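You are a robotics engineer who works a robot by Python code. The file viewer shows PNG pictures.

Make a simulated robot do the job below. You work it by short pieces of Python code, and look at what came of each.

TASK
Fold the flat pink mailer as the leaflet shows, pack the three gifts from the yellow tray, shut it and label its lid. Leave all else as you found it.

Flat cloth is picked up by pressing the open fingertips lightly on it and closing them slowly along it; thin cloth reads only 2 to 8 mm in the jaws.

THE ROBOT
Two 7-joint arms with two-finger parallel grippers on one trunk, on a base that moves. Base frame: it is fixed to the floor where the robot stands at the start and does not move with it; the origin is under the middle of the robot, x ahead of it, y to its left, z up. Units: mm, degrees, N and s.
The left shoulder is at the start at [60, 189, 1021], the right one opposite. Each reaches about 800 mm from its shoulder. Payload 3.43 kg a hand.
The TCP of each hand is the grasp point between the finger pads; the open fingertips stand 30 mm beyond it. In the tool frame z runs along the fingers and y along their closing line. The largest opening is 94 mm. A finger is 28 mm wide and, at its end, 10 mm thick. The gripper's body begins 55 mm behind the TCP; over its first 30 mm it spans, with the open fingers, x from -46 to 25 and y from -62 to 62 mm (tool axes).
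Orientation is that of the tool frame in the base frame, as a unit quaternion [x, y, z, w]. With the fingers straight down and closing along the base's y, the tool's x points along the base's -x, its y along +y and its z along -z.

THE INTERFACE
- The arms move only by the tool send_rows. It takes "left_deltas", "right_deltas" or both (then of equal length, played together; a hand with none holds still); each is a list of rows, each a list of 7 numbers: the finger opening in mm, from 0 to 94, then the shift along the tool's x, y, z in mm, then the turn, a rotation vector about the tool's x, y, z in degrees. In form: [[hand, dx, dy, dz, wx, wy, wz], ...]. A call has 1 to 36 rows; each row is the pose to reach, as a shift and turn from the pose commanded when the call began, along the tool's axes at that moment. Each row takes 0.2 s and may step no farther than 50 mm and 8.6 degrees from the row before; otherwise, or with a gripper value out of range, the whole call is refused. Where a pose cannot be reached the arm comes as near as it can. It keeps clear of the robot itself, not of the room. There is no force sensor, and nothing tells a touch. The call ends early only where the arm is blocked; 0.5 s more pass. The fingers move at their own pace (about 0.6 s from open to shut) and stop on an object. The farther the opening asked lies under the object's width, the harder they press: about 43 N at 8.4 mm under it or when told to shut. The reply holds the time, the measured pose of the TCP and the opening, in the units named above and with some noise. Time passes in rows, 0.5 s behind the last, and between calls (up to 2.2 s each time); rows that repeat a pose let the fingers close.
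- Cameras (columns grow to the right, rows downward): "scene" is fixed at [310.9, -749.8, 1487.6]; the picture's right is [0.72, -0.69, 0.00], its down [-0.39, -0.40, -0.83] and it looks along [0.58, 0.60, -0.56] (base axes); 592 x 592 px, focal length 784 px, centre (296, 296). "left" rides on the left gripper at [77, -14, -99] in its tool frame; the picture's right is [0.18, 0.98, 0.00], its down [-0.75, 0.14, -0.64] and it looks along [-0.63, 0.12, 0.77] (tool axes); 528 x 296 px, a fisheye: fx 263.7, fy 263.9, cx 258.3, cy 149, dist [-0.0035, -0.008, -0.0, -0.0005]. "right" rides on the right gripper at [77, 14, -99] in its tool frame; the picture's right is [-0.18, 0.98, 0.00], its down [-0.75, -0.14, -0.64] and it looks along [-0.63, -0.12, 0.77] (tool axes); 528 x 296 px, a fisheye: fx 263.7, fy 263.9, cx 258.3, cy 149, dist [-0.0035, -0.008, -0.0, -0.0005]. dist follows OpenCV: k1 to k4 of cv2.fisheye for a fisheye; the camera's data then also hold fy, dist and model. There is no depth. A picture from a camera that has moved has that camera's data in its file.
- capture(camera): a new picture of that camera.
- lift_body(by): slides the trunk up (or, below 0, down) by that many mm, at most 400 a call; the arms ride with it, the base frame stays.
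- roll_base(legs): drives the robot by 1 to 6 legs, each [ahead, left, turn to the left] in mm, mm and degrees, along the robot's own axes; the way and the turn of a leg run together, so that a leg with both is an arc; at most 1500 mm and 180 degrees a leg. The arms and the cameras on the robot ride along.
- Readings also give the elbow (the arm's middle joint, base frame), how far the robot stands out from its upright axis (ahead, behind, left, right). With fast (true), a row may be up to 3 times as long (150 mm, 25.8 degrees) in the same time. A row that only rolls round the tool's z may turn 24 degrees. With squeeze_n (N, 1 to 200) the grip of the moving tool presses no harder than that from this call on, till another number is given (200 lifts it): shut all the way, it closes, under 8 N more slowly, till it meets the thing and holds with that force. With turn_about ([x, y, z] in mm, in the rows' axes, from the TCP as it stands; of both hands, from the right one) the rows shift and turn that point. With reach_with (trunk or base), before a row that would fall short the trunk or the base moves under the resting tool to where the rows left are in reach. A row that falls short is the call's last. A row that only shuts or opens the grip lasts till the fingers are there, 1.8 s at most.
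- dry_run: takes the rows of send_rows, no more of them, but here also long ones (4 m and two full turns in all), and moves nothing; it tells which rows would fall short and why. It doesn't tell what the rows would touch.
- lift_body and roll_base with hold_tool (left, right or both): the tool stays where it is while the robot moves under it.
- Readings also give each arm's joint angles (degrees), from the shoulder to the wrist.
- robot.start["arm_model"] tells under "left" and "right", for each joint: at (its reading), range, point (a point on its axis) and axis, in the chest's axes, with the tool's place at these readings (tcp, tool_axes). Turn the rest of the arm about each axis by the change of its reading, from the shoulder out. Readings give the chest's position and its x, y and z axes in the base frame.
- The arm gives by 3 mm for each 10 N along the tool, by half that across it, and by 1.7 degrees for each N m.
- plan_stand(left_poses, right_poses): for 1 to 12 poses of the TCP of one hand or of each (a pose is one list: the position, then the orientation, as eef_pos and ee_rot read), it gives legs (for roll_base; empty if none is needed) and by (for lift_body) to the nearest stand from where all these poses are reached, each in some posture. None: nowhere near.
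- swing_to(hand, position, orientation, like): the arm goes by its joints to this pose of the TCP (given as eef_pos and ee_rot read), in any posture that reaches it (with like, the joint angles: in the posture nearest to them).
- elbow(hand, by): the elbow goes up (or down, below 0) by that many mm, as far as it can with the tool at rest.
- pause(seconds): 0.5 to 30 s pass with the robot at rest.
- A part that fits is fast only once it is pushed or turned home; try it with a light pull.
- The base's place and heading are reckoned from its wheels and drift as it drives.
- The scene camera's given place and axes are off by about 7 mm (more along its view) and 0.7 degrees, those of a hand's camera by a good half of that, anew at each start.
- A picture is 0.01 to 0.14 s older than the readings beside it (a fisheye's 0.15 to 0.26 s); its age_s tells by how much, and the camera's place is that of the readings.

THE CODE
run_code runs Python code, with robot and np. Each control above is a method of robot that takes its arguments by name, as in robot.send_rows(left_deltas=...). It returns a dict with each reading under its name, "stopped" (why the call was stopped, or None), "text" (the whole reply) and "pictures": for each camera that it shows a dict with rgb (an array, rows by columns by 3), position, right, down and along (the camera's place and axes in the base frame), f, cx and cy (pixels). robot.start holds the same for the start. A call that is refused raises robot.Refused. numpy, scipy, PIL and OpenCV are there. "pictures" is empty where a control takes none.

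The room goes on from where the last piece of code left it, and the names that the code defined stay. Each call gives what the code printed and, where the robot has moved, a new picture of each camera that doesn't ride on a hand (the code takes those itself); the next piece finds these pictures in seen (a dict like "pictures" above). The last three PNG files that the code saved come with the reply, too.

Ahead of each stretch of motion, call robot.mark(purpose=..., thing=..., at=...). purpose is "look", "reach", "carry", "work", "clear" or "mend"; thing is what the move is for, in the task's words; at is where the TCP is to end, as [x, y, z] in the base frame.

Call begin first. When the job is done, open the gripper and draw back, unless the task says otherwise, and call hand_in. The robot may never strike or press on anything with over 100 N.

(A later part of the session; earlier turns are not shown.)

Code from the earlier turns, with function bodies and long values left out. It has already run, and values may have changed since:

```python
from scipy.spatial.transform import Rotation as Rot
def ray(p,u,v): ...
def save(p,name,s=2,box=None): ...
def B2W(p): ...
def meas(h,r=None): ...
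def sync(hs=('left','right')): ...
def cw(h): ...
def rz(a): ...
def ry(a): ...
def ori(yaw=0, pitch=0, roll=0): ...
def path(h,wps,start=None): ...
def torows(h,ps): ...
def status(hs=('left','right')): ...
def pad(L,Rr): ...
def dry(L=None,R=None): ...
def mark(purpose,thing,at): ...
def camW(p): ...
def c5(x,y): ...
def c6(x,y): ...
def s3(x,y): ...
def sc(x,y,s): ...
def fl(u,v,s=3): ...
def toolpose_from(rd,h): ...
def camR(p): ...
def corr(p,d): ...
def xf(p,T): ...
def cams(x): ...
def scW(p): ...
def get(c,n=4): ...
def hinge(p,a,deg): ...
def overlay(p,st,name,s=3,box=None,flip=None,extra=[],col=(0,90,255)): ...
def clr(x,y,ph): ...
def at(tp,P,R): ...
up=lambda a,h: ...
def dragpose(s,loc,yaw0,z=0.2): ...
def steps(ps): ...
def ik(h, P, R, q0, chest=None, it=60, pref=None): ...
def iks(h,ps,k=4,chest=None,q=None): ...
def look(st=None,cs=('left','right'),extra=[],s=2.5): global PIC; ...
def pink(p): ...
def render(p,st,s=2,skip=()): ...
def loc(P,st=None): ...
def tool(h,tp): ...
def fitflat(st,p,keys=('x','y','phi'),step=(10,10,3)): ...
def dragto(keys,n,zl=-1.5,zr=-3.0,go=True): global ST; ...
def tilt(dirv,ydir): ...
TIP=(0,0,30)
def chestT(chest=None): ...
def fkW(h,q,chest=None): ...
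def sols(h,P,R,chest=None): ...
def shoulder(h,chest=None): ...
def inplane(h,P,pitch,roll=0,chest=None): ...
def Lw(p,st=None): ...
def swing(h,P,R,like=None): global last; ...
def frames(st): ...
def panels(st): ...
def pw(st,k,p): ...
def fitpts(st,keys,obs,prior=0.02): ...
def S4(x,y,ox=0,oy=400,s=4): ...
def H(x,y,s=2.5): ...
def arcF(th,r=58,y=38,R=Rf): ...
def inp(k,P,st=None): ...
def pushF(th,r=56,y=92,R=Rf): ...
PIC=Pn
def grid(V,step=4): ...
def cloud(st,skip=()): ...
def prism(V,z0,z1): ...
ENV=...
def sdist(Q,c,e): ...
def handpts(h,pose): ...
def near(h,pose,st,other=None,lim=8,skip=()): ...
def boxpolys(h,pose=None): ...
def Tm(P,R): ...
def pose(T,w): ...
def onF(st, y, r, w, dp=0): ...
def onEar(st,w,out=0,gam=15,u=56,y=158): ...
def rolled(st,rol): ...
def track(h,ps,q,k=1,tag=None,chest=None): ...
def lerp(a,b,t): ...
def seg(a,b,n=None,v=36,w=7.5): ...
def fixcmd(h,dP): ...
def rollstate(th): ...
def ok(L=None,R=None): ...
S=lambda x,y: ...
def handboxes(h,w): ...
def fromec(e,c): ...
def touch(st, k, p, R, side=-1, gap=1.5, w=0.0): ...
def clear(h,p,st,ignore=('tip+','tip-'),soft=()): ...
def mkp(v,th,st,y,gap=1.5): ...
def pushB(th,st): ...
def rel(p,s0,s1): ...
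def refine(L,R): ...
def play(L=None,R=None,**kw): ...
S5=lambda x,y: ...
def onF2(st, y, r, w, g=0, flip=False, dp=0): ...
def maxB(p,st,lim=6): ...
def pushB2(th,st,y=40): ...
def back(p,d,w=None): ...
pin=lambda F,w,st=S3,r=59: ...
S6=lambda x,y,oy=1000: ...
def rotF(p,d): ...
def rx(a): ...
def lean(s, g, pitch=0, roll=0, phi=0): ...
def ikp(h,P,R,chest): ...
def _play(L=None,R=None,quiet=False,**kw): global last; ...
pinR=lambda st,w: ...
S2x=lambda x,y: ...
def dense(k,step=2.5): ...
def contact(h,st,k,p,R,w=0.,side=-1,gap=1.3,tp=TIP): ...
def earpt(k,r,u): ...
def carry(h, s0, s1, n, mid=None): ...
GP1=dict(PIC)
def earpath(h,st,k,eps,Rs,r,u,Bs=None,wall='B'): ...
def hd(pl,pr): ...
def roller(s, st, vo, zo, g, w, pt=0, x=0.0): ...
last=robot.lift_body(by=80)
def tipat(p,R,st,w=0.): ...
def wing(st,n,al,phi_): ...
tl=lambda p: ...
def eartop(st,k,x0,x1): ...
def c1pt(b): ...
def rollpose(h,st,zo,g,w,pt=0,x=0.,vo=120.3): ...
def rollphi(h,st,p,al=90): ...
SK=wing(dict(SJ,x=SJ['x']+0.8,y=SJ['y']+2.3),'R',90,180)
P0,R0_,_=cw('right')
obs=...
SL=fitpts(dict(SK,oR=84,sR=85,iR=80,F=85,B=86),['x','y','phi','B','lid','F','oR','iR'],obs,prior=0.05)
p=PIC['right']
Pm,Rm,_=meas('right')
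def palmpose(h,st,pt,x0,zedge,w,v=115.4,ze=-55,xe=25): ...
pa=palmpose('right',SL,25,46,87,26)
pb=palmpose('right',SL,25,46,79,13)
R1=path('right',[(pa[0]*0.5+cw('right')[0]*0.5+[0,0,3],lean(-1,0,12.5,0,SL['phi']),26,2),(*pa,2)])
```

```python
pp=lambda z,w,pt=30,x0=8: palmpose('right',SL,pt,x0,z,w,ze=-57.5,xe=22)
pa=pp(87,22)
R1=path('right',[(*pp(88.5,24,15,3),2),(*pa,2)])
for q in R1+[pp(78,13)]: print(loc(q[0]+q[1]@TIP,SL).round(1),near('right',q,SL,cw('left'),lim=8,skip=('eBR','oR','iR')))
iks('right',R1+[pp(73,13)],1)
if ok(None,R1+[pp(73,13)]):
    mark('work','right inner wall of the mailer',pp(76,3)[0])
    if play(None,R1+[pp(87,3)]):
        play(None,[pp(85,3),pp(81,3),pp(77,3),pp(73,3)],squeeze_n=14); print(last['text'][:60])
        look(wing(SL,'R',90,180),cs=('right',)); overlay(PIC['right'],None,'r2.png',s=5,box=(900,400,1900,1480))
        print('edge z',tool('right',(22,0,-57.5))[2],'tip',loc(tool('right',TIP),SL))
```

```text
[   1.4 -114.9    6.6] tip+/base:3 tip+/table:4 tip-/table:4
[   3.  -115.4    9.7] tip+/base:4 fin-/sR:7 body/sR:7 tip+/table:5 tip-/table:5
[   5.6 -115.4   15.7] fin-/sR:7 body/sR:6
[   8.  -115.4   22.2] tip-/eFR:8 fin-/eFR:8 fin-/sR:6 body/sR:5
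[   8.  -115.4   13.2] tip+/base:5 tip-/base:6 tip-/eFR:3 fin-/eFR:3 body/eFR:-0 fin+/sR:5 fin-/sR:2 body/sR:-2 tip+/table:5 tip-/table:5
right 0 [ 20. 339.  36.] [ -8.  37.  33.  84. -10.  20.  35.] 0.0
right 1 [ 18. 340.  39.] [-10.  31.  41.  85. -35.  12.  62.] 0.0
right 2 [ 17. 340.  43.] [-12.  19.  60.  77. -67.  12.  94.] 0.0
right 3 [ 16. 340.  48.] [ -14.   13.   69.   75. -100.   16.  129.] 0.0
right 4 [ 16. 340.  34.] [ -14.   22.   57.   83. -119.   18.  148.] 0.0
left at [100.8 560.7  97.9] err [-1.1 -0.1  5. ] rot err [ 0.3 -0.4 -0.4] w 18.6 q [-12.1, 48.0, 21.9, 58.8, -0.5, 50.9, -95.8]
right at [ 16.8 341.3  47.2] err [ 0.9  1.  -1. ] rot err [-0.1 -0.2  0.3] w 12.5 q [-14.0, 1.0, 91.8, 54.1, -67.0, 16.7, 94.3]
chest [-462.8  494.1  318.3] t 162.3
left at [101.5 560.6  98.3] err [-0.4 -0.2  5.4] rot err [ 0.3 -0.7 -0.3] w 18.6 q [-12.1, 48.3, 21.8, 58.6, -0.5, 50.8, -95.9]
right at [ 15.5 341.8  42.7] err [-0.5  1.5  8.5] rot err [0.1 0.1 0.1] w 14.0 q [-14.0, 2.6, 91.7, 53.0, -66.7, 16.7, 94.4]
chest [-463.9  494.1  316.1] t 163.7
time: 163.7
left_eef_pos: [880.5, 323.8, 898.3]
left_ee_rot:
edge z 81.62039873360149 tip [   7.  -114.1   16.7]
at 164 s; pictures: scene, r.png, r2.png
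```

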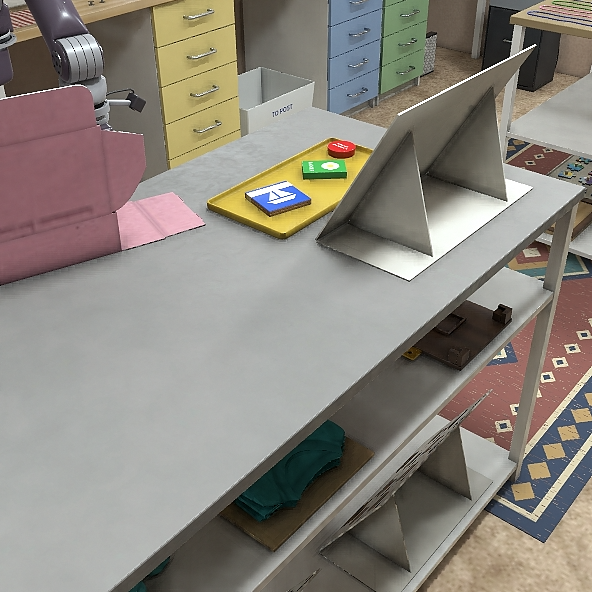

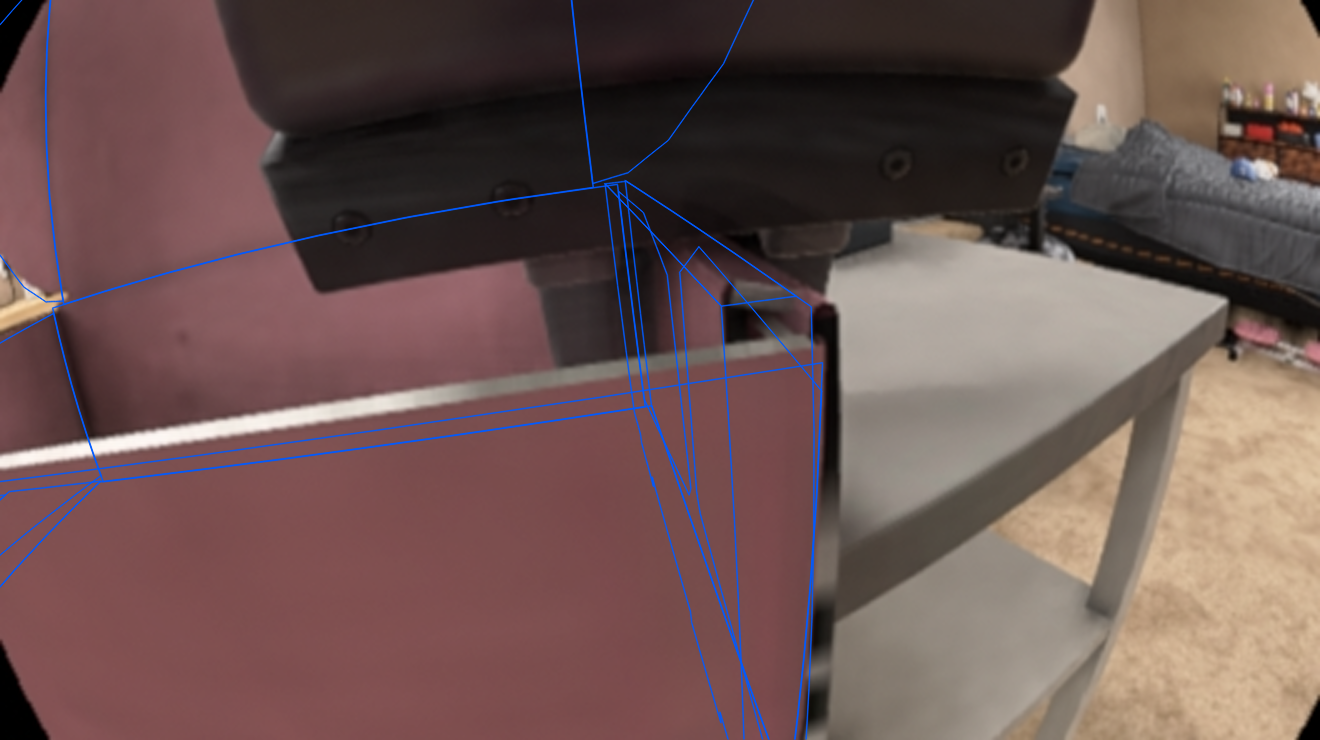

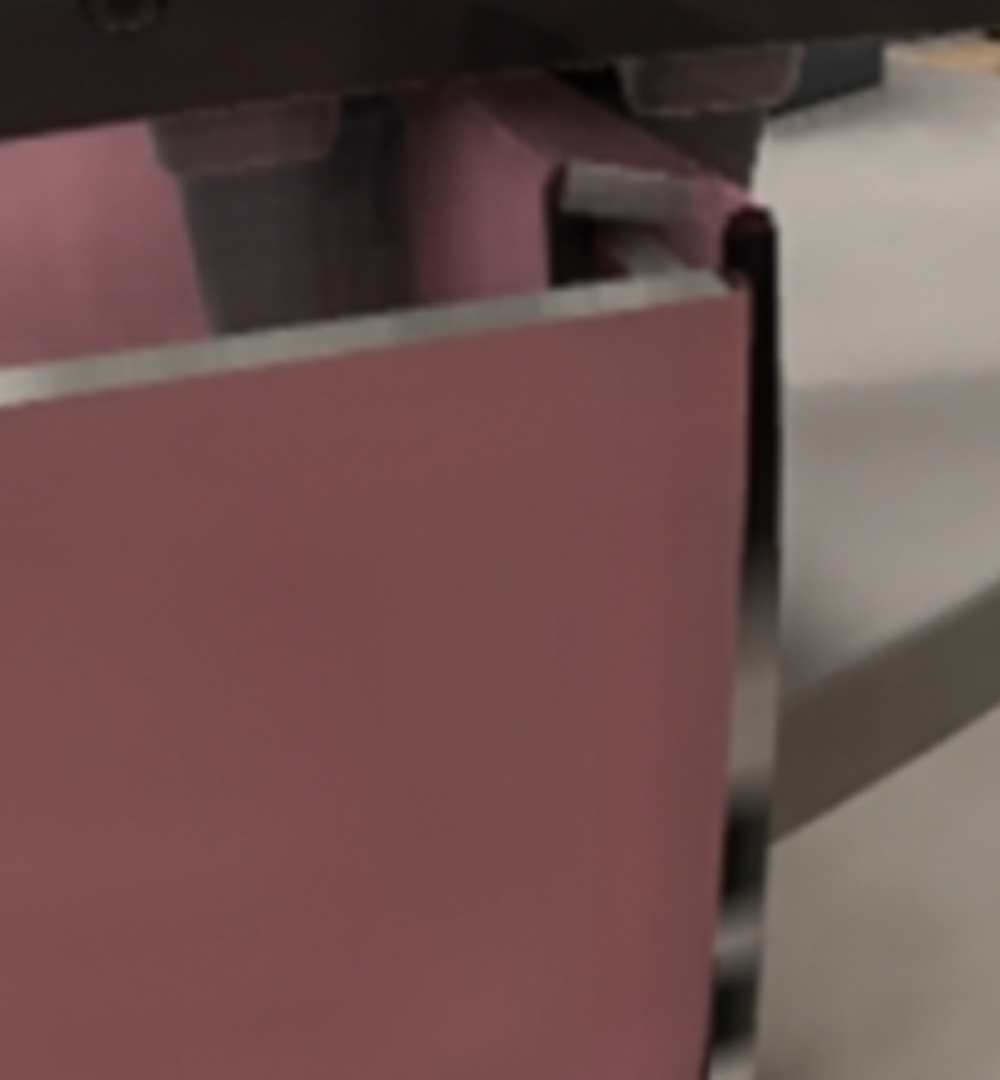

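```python
def strip_pic(h='right',box=(1350,480,1750,780)):
    global PIC
    PIC={c:get(c) for c in ('scene','left','right')}; overlay(PIC[h],None,'r2.png',s=15,box=tuple(3*b for b in box))
play(None,[pp(73,0)],squeeze_n=200); print('edge z',tool('right',(22,0,-57.5))[2])
strip_pic()
```

```text
left at [101.5 560.8  98.3] err [-0.4 -0.   5.4] rot err [ 0.3 -0.7 -0.3] w 18.6 q [-12.1, 48.3, 21.8, 58.6, -0.4, 50.8, -95.9]
right at [ 15.4 341.6  42.3] err [-0.6  1.3  8.1] rot err [-0.1  0.1  0.1] w 13.1 q [-14.0, 2.7, 91.6, 53.0, -66.7, 16.8, 94.3]
chest [-463.9  494.3  316.1] t 164.5
edge z 81.18300072681542
at 165 s; pictures: scene, r2.png
```

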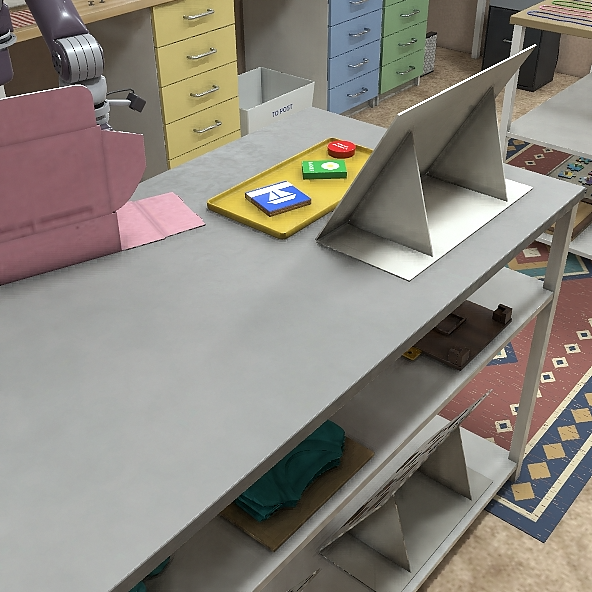

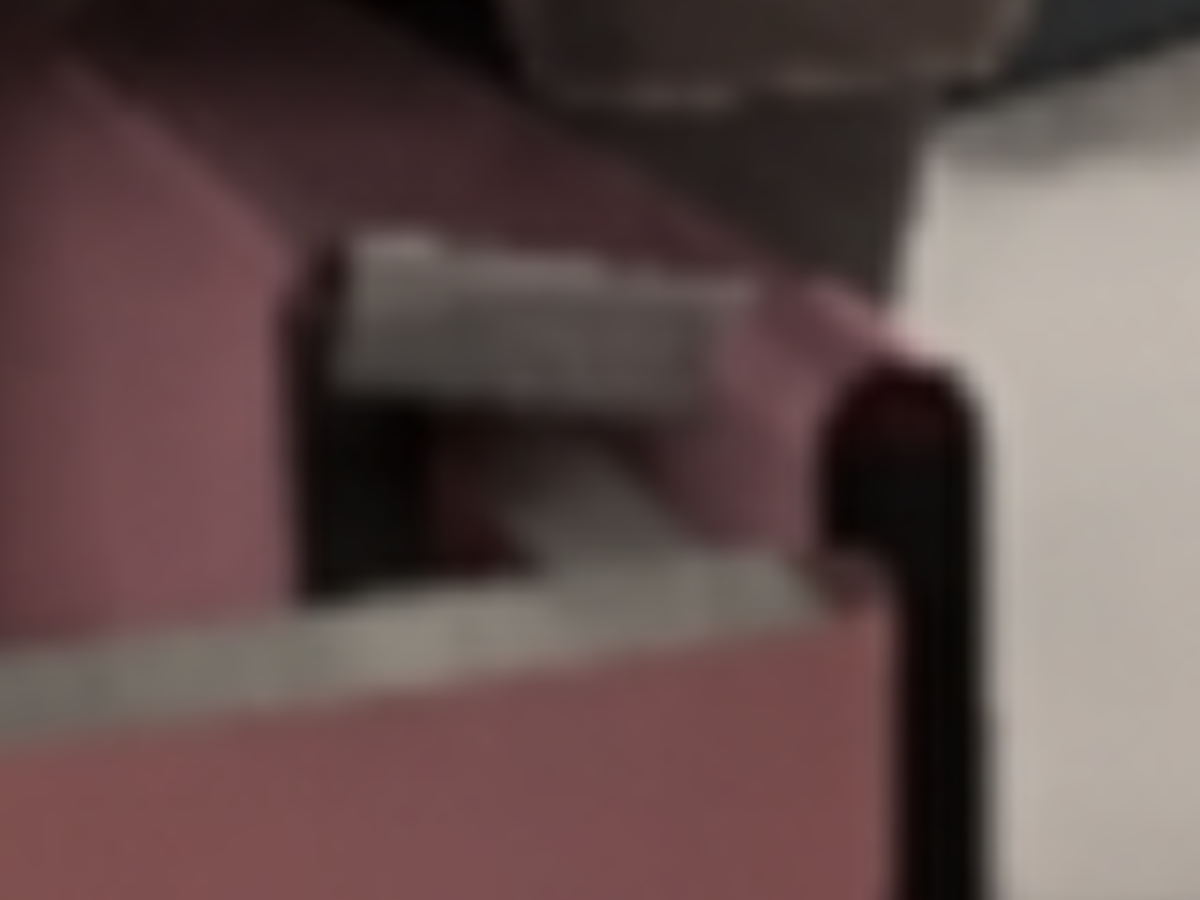

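```python
p=PIC['right']; Z=lambda x,y:H(x+4050,y+1440,15)
def rayl(uv,st=SL):
    o,d=ray(p,*uv); return loc(o,st),rz(-st['phi'])@d
def onax(uv,ax,val,st=SL):
    o,d=rayl(uv,st); return o+d*(val-o[ax])/d[ax]
print('cam',rayl(Z(0,0))[0])
print('outer wall top centre',onax(Z(900,440),0,-79.5),'outer edges',onax(Z(820,500),0,-79.5),onax(Z(983,500),0,-79.5))
for n,uv in(('strip top in',(350,235)),('strip top out',(750,280)),('strip bot in',(335,385)),('strip bot out',(700,420)),('inner face',(290,450)),('inner back',(430,480))): print(n,onax(Z(*uv),0,-76))
for xF in(-85,-86.5,-88): print('F top inner/outer',xF,onax(Z(400,600),0,xF),onax(Z(400,685),0,xF-1.9))
e0=onax(Z(615,560),0,-86); print('ear near',e0,[onax(Z(535,435),1,e0[1]+dy) for dy in(-0.3,0,0.3)])
overlay(PIC['right'],None,'r3.png',s=4,box=(0,200,1500,1184))
overlay(PIC['left'],SL,'l.png',s=5,box=(600,650,2200,1250))
```

```text
cam [-126.6 -101.2   92.3]
outer wall top centre [ -79.5 -119.8   77. ] outer edges [ -79.5 -118.6   76.3] [ -79.5 -120.9   76. ]
strip top in [ -76.  -113.3   79.8]
strip top out [ -76.  -118.9   78.5]
strip bot in [ -76.  -112.9   77.8]
strip bot out [ -76.  -118.1   76.6]
inner face [ -76.  -112.2   76.9]
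inner back [ -76.  -114.2   76.2]
F top inner/outer -85 [ -85.  -111.4   77.7] [ -86.9 -110.9   77.4]
F top inner/outer -86.5 [ -86.5 -111.    78.2] [ -88.4 -110.5   78. ]
F top inner/outer -88 [ -88.  -110.7   78.8] [ -89.9 -110.2   78.5]
ear near [ -86.  -113.7   78.2] [array([ -81.9, -114. ,   78.5]), array([ -83. , -113.7,   78.8]), array([ -84. , -113.4,   79.1])]
at 165 s; pictures: r3.png, l.png
```

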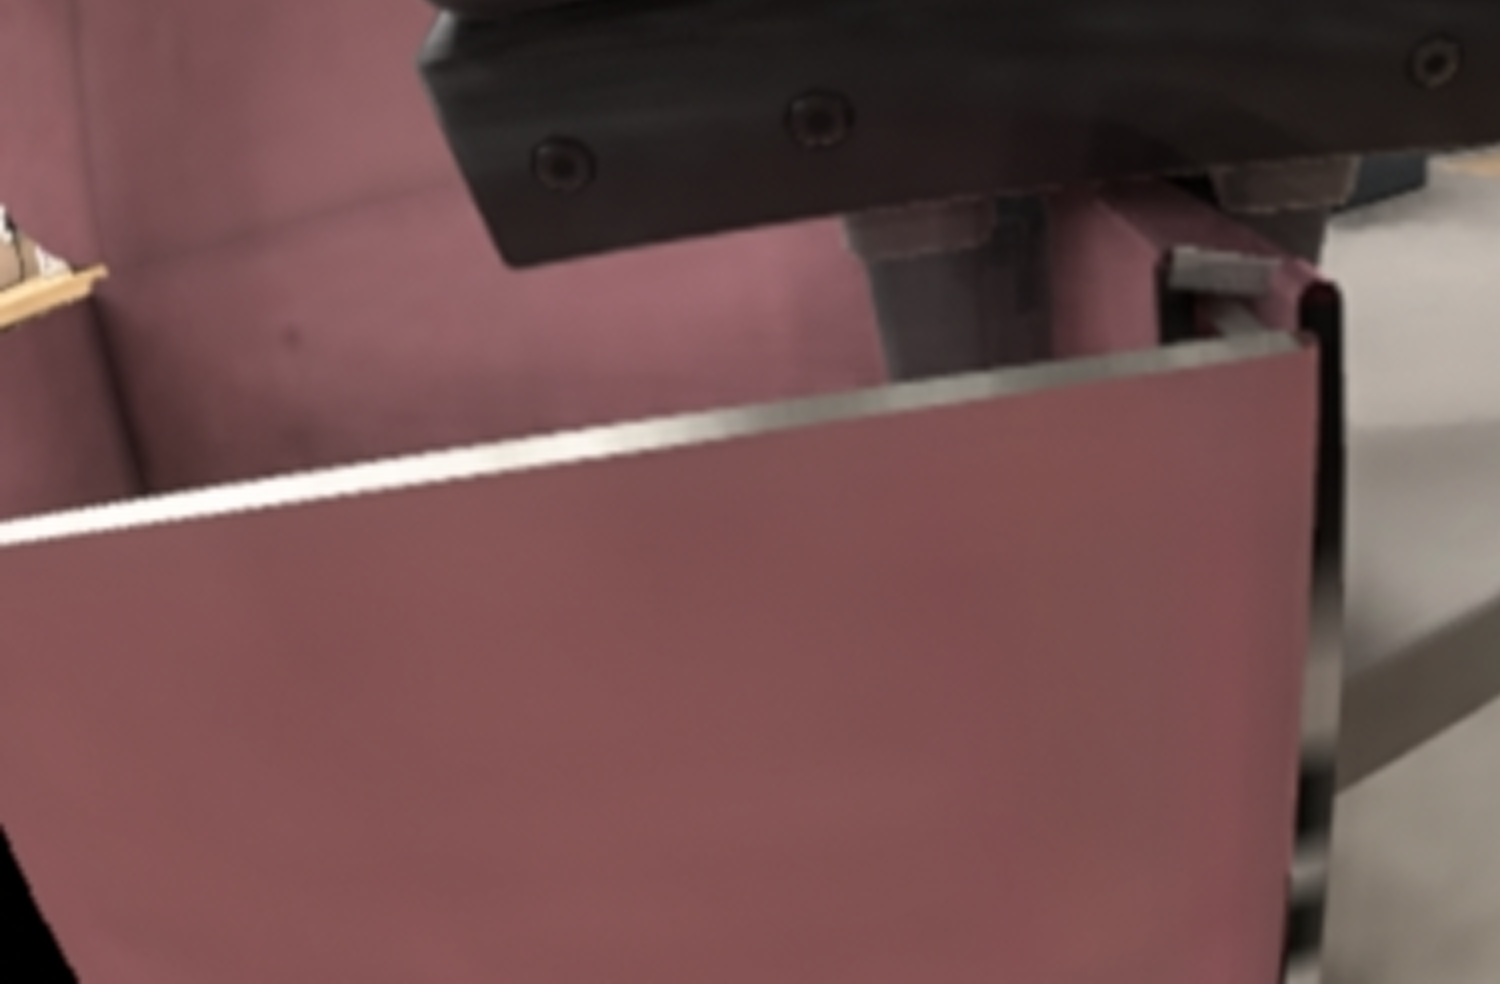

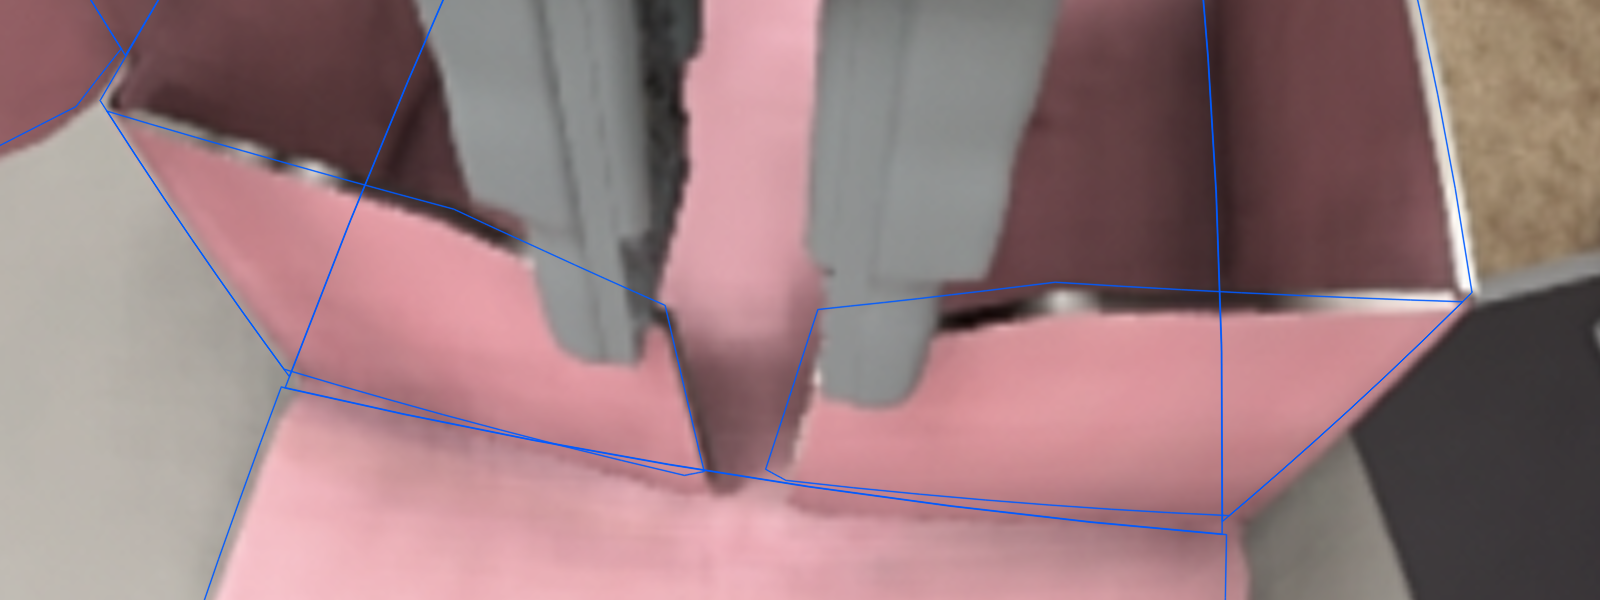

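```python
play(None,[pp(72,0),pp(70,0),pp(69,0)],squeeze_n=9); print('edge z',tool('right',(22,0,-57.5))[2])
strip_pic()
```

```text
left at [ 99.7 561.5  97.1] err [-2.2  0.7  4.2] rot err [ 0.4 -0.5 -0.3] w 18.6 q [-12.0, 48.5, 22.3, 58.1, -0.5, 50.7, -95.9]
right at [ 17.1 342.4  39.9] err [1.2 2.1 9.7] rot err [0.4 0.4 0.3] w 14.1 q [-13.9, 5.0, 89.3, 54.5, -70.1, 16.0, 97.9]
chest [-465.3  494.5  320.6] t 165.5
edge z 79.14192159499233
at 166 s; pictures: scene, r2.png
```

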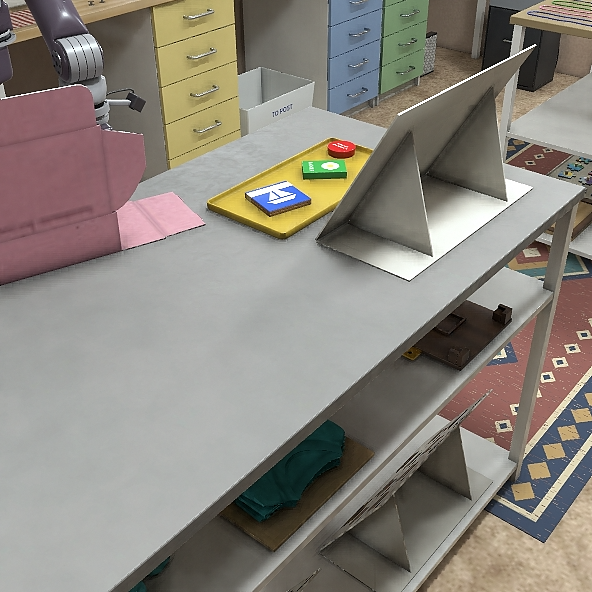

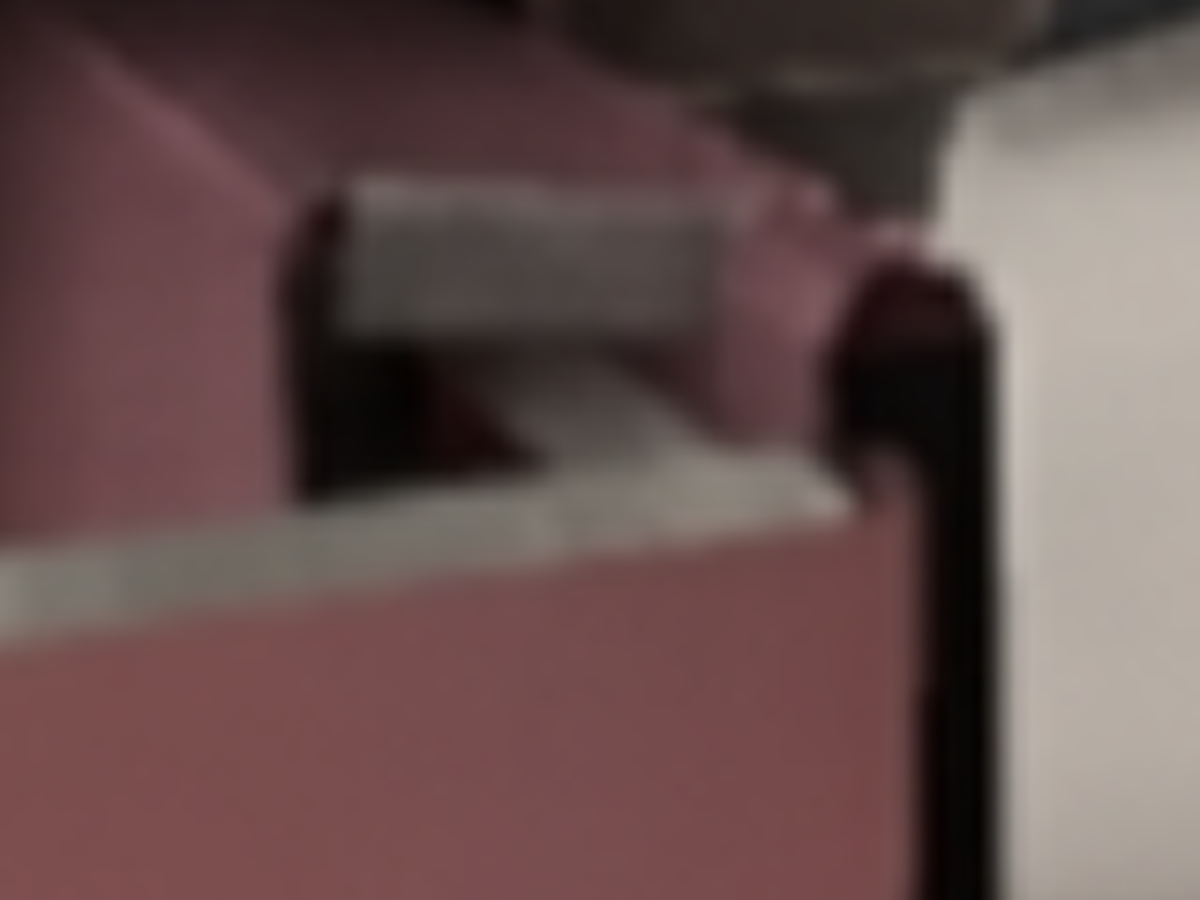

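```python
play(None,[pp(69,24),pp(78,28),pp(86,28)],squeeze_n=200); print('edge z',tool('right',(22,0,-57.5))[2])
strip_pic(box=(1300,500,1800,860)); overlay(PIC['right'],None,'r.png')
```

```text
left at [100.8 561.   97.6] err [-1.1  0.2  4.7] rot err [ 0.4 -0.3 -0.3] w 18.7 q [-12.1, 48.2, 22.4, 58.4, -0.5, 50.8, -95.8]
right at [ 16.3 342.8  47.3] err [0.3 2.6 0.1] rot err [-0.  -0.   0.3] w 28.2 q [-14.1, 2.7, 89.9, 55.5, -70.0, 16.3, 97.7]
chest [-463.4  495.3  319.3] t 166.8
edge z 86.06666993616466
at 167 s; pictures: scene, r2.png, r.png
```

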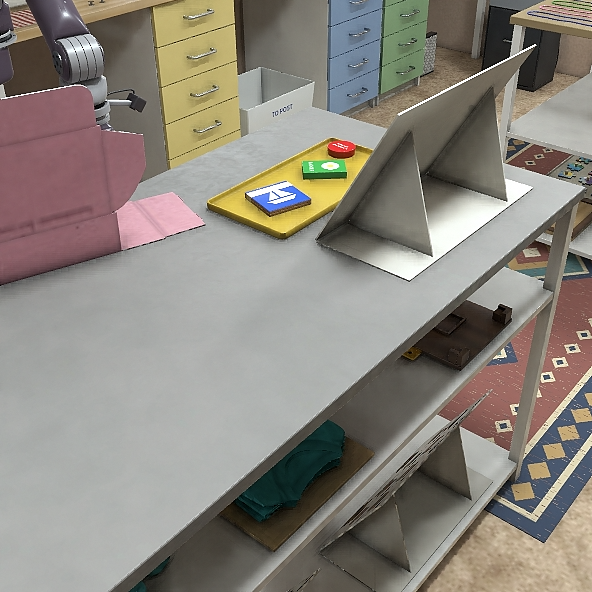

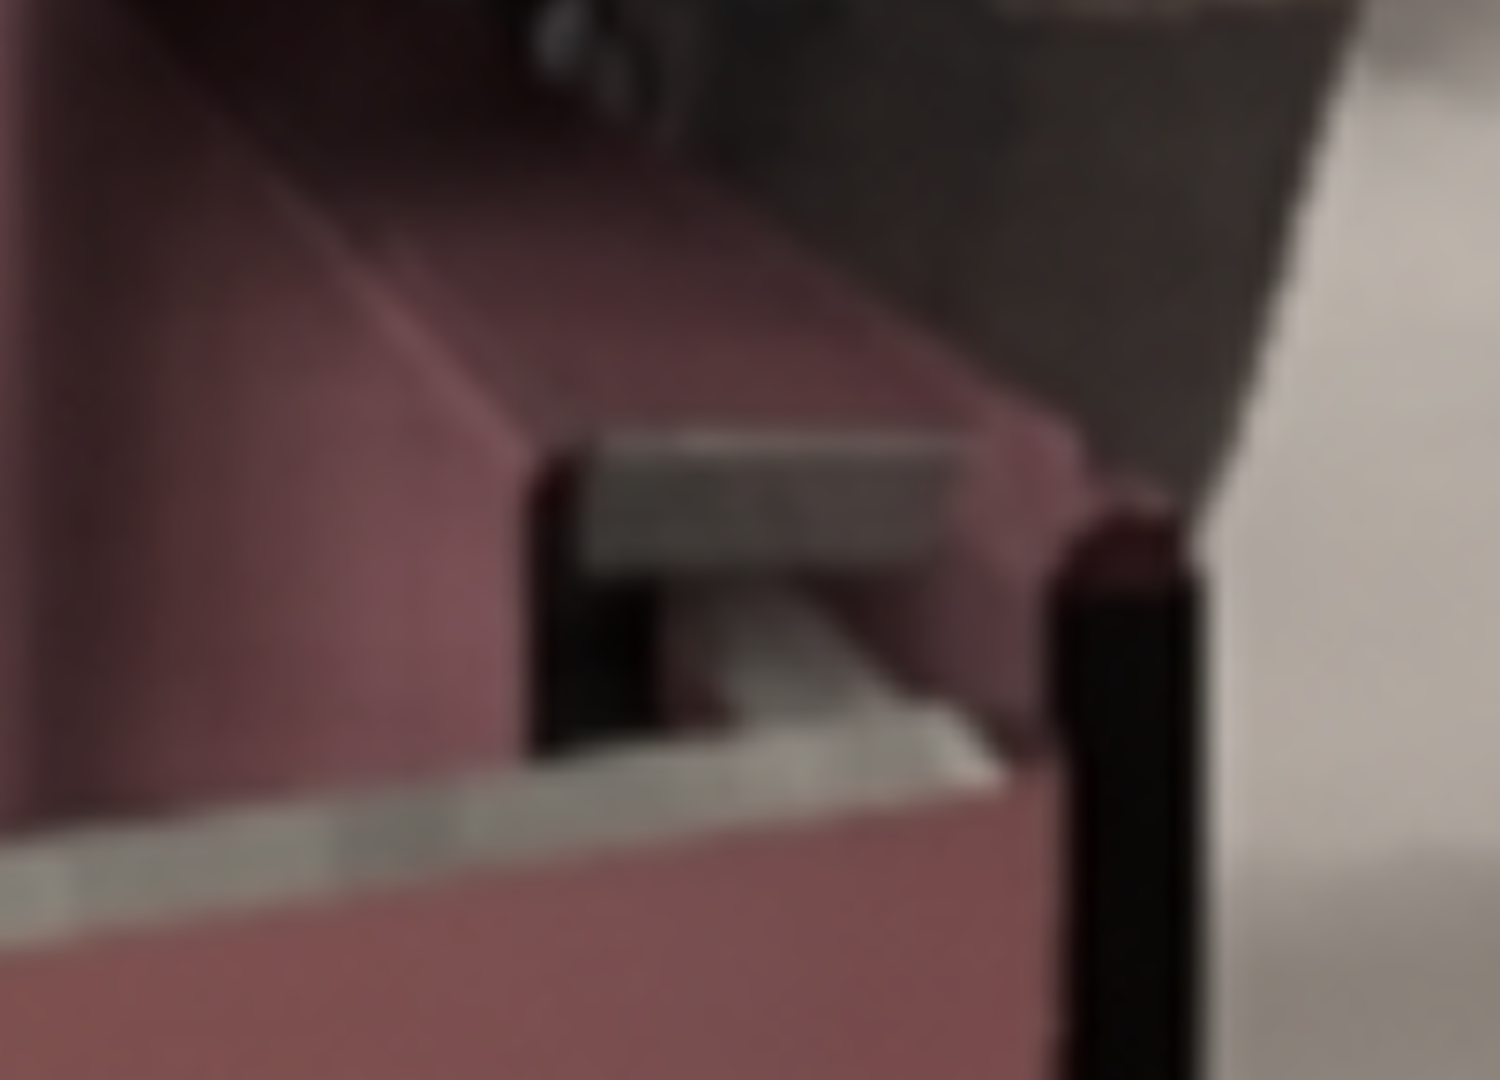

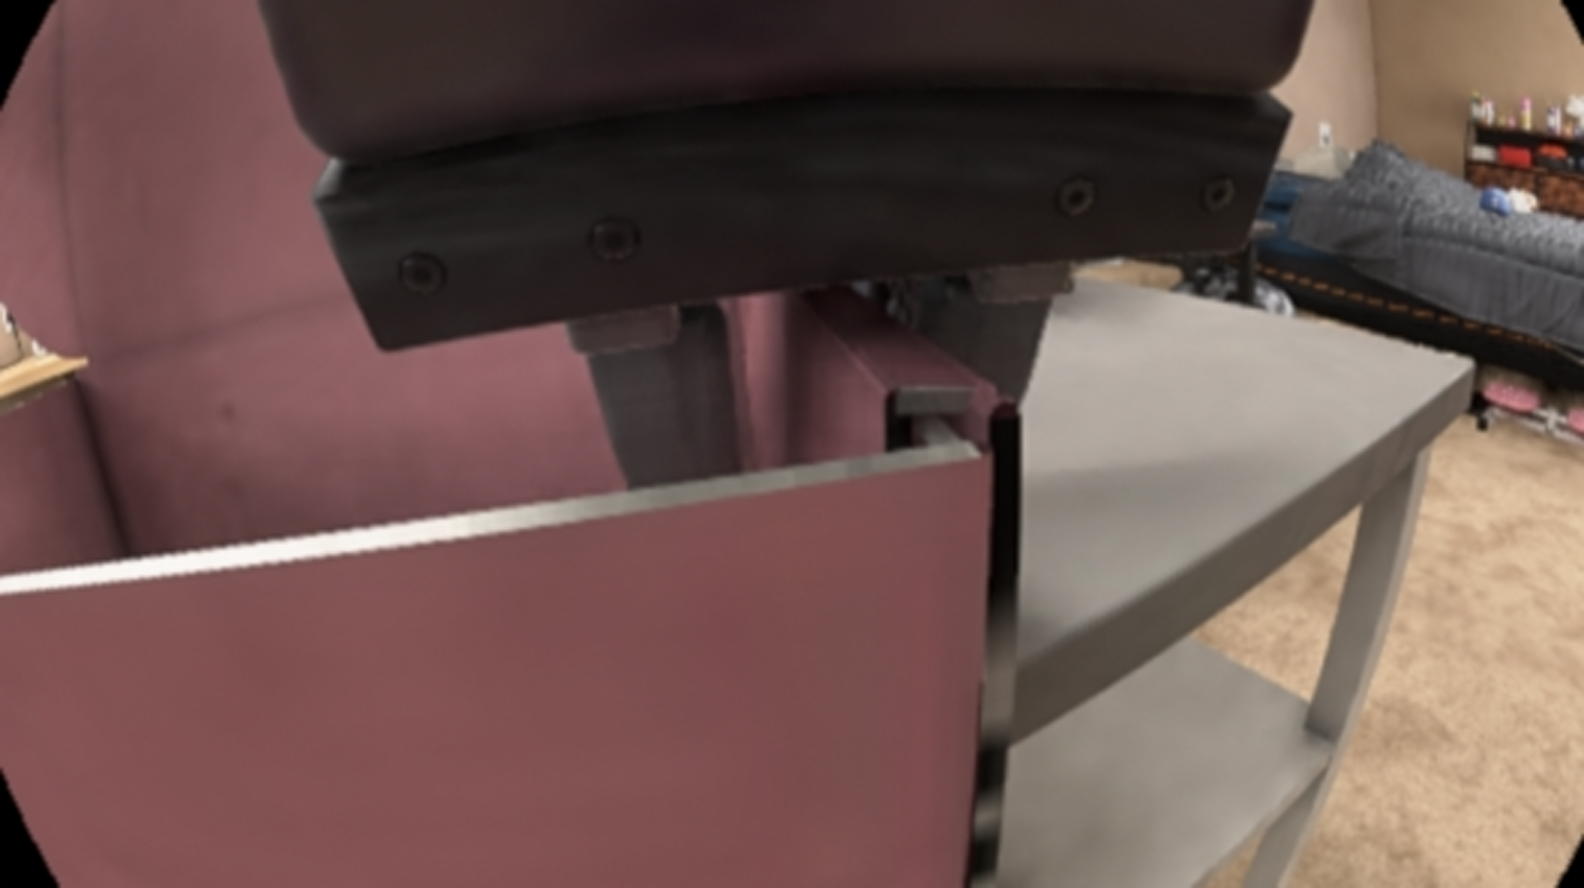

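```python
SM=dict(wing(SL,'R',90,180),F=86,B=86,lid=-2,eFR=90,eBR=90,eFL=85,eBL=85); SN=dict(SM,x=57,y=525,phi=20)
def wallgrip(h,st,w,pt=4,x=0,z=30,v=115.8):
    s=1 if h=='left' else -1; return tipat((x,s*v,z),lean(s,0,pt,0,st['phi']),st,w)
g0=wallgrip('right',SM,22)
Ra=path('right',[(*g0,4)]); Ra+=[(g0[0],g0[1],0.)]
Lc=cw('left'); Rv=Lc[1]; Rw=lean(1,45,13,0,20)
def slerp(A,B,t): return A@Rot.from_rotvec(Rot.from_matrix(A.T@B).as_rotvec()*t).as_matrix()
La=path('left',[(Lc[0]+[0,0,14],None,None,1),(Lc[0]+[-22,35,34],slerp(Rv,Rw,0.2),8,4)])
n=8; sts=[]
for t in np.arange(1,n+1)/n:
    u=t*t*(3-2*t)*0.3+t*0.7; s=lerp(SM,SN,u); s['y']=SM['y']+(SN['y']-SM['y'])*u**2.2; sts.append(s)
Rb=[wallgrip('right',s,0) for s in sts]
sw0=wing(SN,'L',0,0); c0=contact('left',sw0,'iL',(-16,275.5-17),Rw); t0=loc(c0[0]+c0[1]@TIP,SN)
Lb=path('left',[(*tipat((-5,255,85),slerp(Rv,Rw,0.68),SN),8),(*tipat((-16,300,10),slerp(Rv,Rw,0.9),SN),4),(*tipat(t0+[0,9,-7],Rw,SN),2)],La[-1])
L1=La+Lb; R1=Ra+Rb; S1=[SM]*len(Ra)+sts; L1_,R1_,n=pad(L1,R1); S1+=[SN]*(n-len(S1))
for i,(pl,pr,s) in enumerate(zip(L1_,R1_,S1)):
    C=cloud(s); e=[f'{k}/{o}' for k in('iL','lid','dR','dL') for o in('tray','disp','label') if np.min(np.linalg.norm(C[k][::3,None]-ENV[o][None,::2],axis=2))<14]
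    print(i,pl[0].round(),near('left',pl,s,pr,lim=8),'|',near('right',pr,s,lim=5,skip=('oR','iR','sR','eFR','eBR')),e)
iks('left',L1,3); iks('right',R1,3); print(ok(L1,R1),len(La),len(Ra))
```

```text
0 [102. 561. 107.] tip-/eFL:8 |  []
1 [ 96. 570. 112.]  |  []
2 [ 91. 578. 117.]  |  []
3 [ 85. 587. 122.]  |  []
4 [ 80. 596. 127.]  |  []
5 [ 67. 616. 125.]  |  []
6 [ 53. 637. 123.]  |  []
7 [ 40. 657. 121.]  |  ['iL/tray']
8 [ 27. 678. 119.]  |  []
9 [ 14. 698. 117.]  |  []
10 [  0. 719. 115.]  |  []
11 [-13. 739. 113.]  |  []
12 [-26. 759. 111.]  |  []
13 [-39. 780. 109.]  |  []
14 [-47. 790.  90.]  |  []
15 [-55. 800.  70.]  |  []
16 [-63. 809.  51.]  |  []
17 [-71. 819.  32.]  |  []
18 [-67. 804.   2.]  |  []
19 [-63. 788. -28.]  |  []
left 2 [ 91. 578. 117.] [ -8.  43.  26.  58.   7.  54. -91.] 0.0
left 5 [ 67. 616. 125.] [ -0.  38.  26.  69.  18.  51. -88.] 0.0
left 8 [ 27. 678. 119.] [ 12.  35.  24.  84.  32.  47. -90.] 0.0
left 11 [-13. 739. 113.] [ 25.  35.  23.  93.  43.  48. -93.] 0.0
left 14 [-47. 790.  90.] [ 38.  38.  24.  97.  52.  48. -94.] 0.0
left 17 [-71. 819.  32.] [ 47.  47.  28.  95.  65.  48. -95.] 0.0
left 19 [-63. 788. -28.] [  44.   54.   33.   91.   84.   47. -101.] 0.0
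right 2 [ 19. 339.  57.] [ -8.  39.  21.  96. -18.  15.  44.] 0.0
right 5 [ 28. 336.  60.] [-6. 40. 23. 87. -3. 26. 23.] 0.0
right 8 [ 57. 348.  60.] [-7. 44. 24. 77. -1. 32.  6.] 0.0
right 11 [ 87. 397.  60.] [-12.  48.  25.  63.   1.  39.  -6.] 0.0
right 12 [ 95. 415.  60.] [-14.  50.  26.  58.   1.  42.  -8.] 0.0
True 5 5
at 167 s; pictures: scene
```

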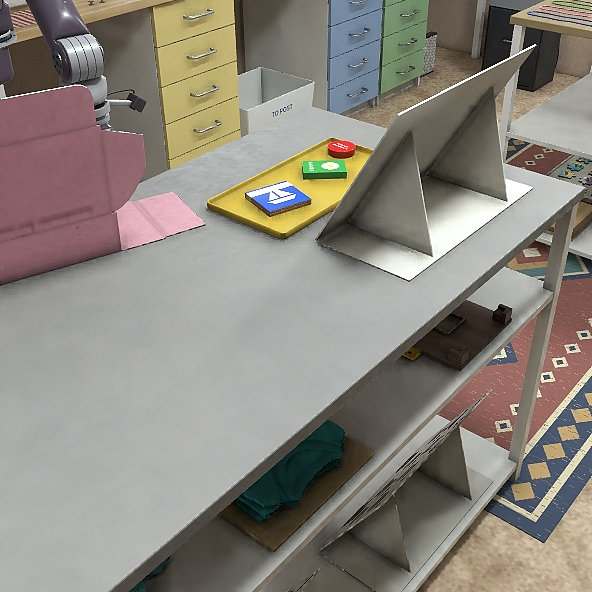

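```python
sts=[]
for t in np.arange(1,9)/8:
    u=t*t*(3-2*t)*0.3+t*0.7; s=lerp(SM,SN,u); s['y']=SM['y']+(SN['y']-SM['y'])*u**3-9*np.sin(np.pi*u); sts.append(s)
Rb=[wallgrip('right',s,0) for s in sts]
print([min(np.min(np.linalg.norm(cloud(s)['iL'][::2,None]-ENV['tray'][None],axis=2)) for _ in(0,)).round() for s in sts])
L1=La+Lb[:-2]; R1=Ra+Rb
if ok(L1,R1):
    mark('reach','right side wall of the mailer',Ra[-1][0])
    if play(La,Ra):
        mark('carry','pink mailer',Rb[-1][0]); play(Lb[:-2],Rb); look(SN,cs=('scene','left','right'))
```

```text
[np.float64(24.0), np.float64(23.0), np.float64(22.0), np.float64(40.0), np.float64(66.0), np.float64(85.0), np.float64(98.0), np.float64(112.0)]
left at [ 78.4 597.2 128.4] err [-1.5  1.4  1.5] rot err [-0.1  0.  -0.5] w 8.4 q [-3.7, 40.4, 24.3, 65.4, 14.3, 53.1, -88.4]
right at [ 19.7 342.6  60.9] err [-0.7  4.3  1. ] rot err [ 0.  -0.5  0.2] w 12.9 q [-7.4, 39.7, 21.4, 90.7, -4.2, 24.0, 29.2]
chest [-462.3  495.5  321.1] t 168.9
left at [-68.4 817.8  33.6] err [ 2.9 -1.5  2. ] rot err [-0.1 -0.1 -0.3] w 0.0 q [46.9, 37.5, 44.6, 82.6, 62.0, 49.5, -90.8]
right at [ 93.6 418.6  60.7] err [-1.   3.1  0.8] rot err [ 0.3 -0.4  0.4] w 12.9 q [-14.1, 54.7, 12.7, 69.7, 1.3, 38.4, -9.0]
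chest [-462.   495.6  320.4] t 172.5
at 173 s; pictures: scene, s.png, l.png, r.png
```

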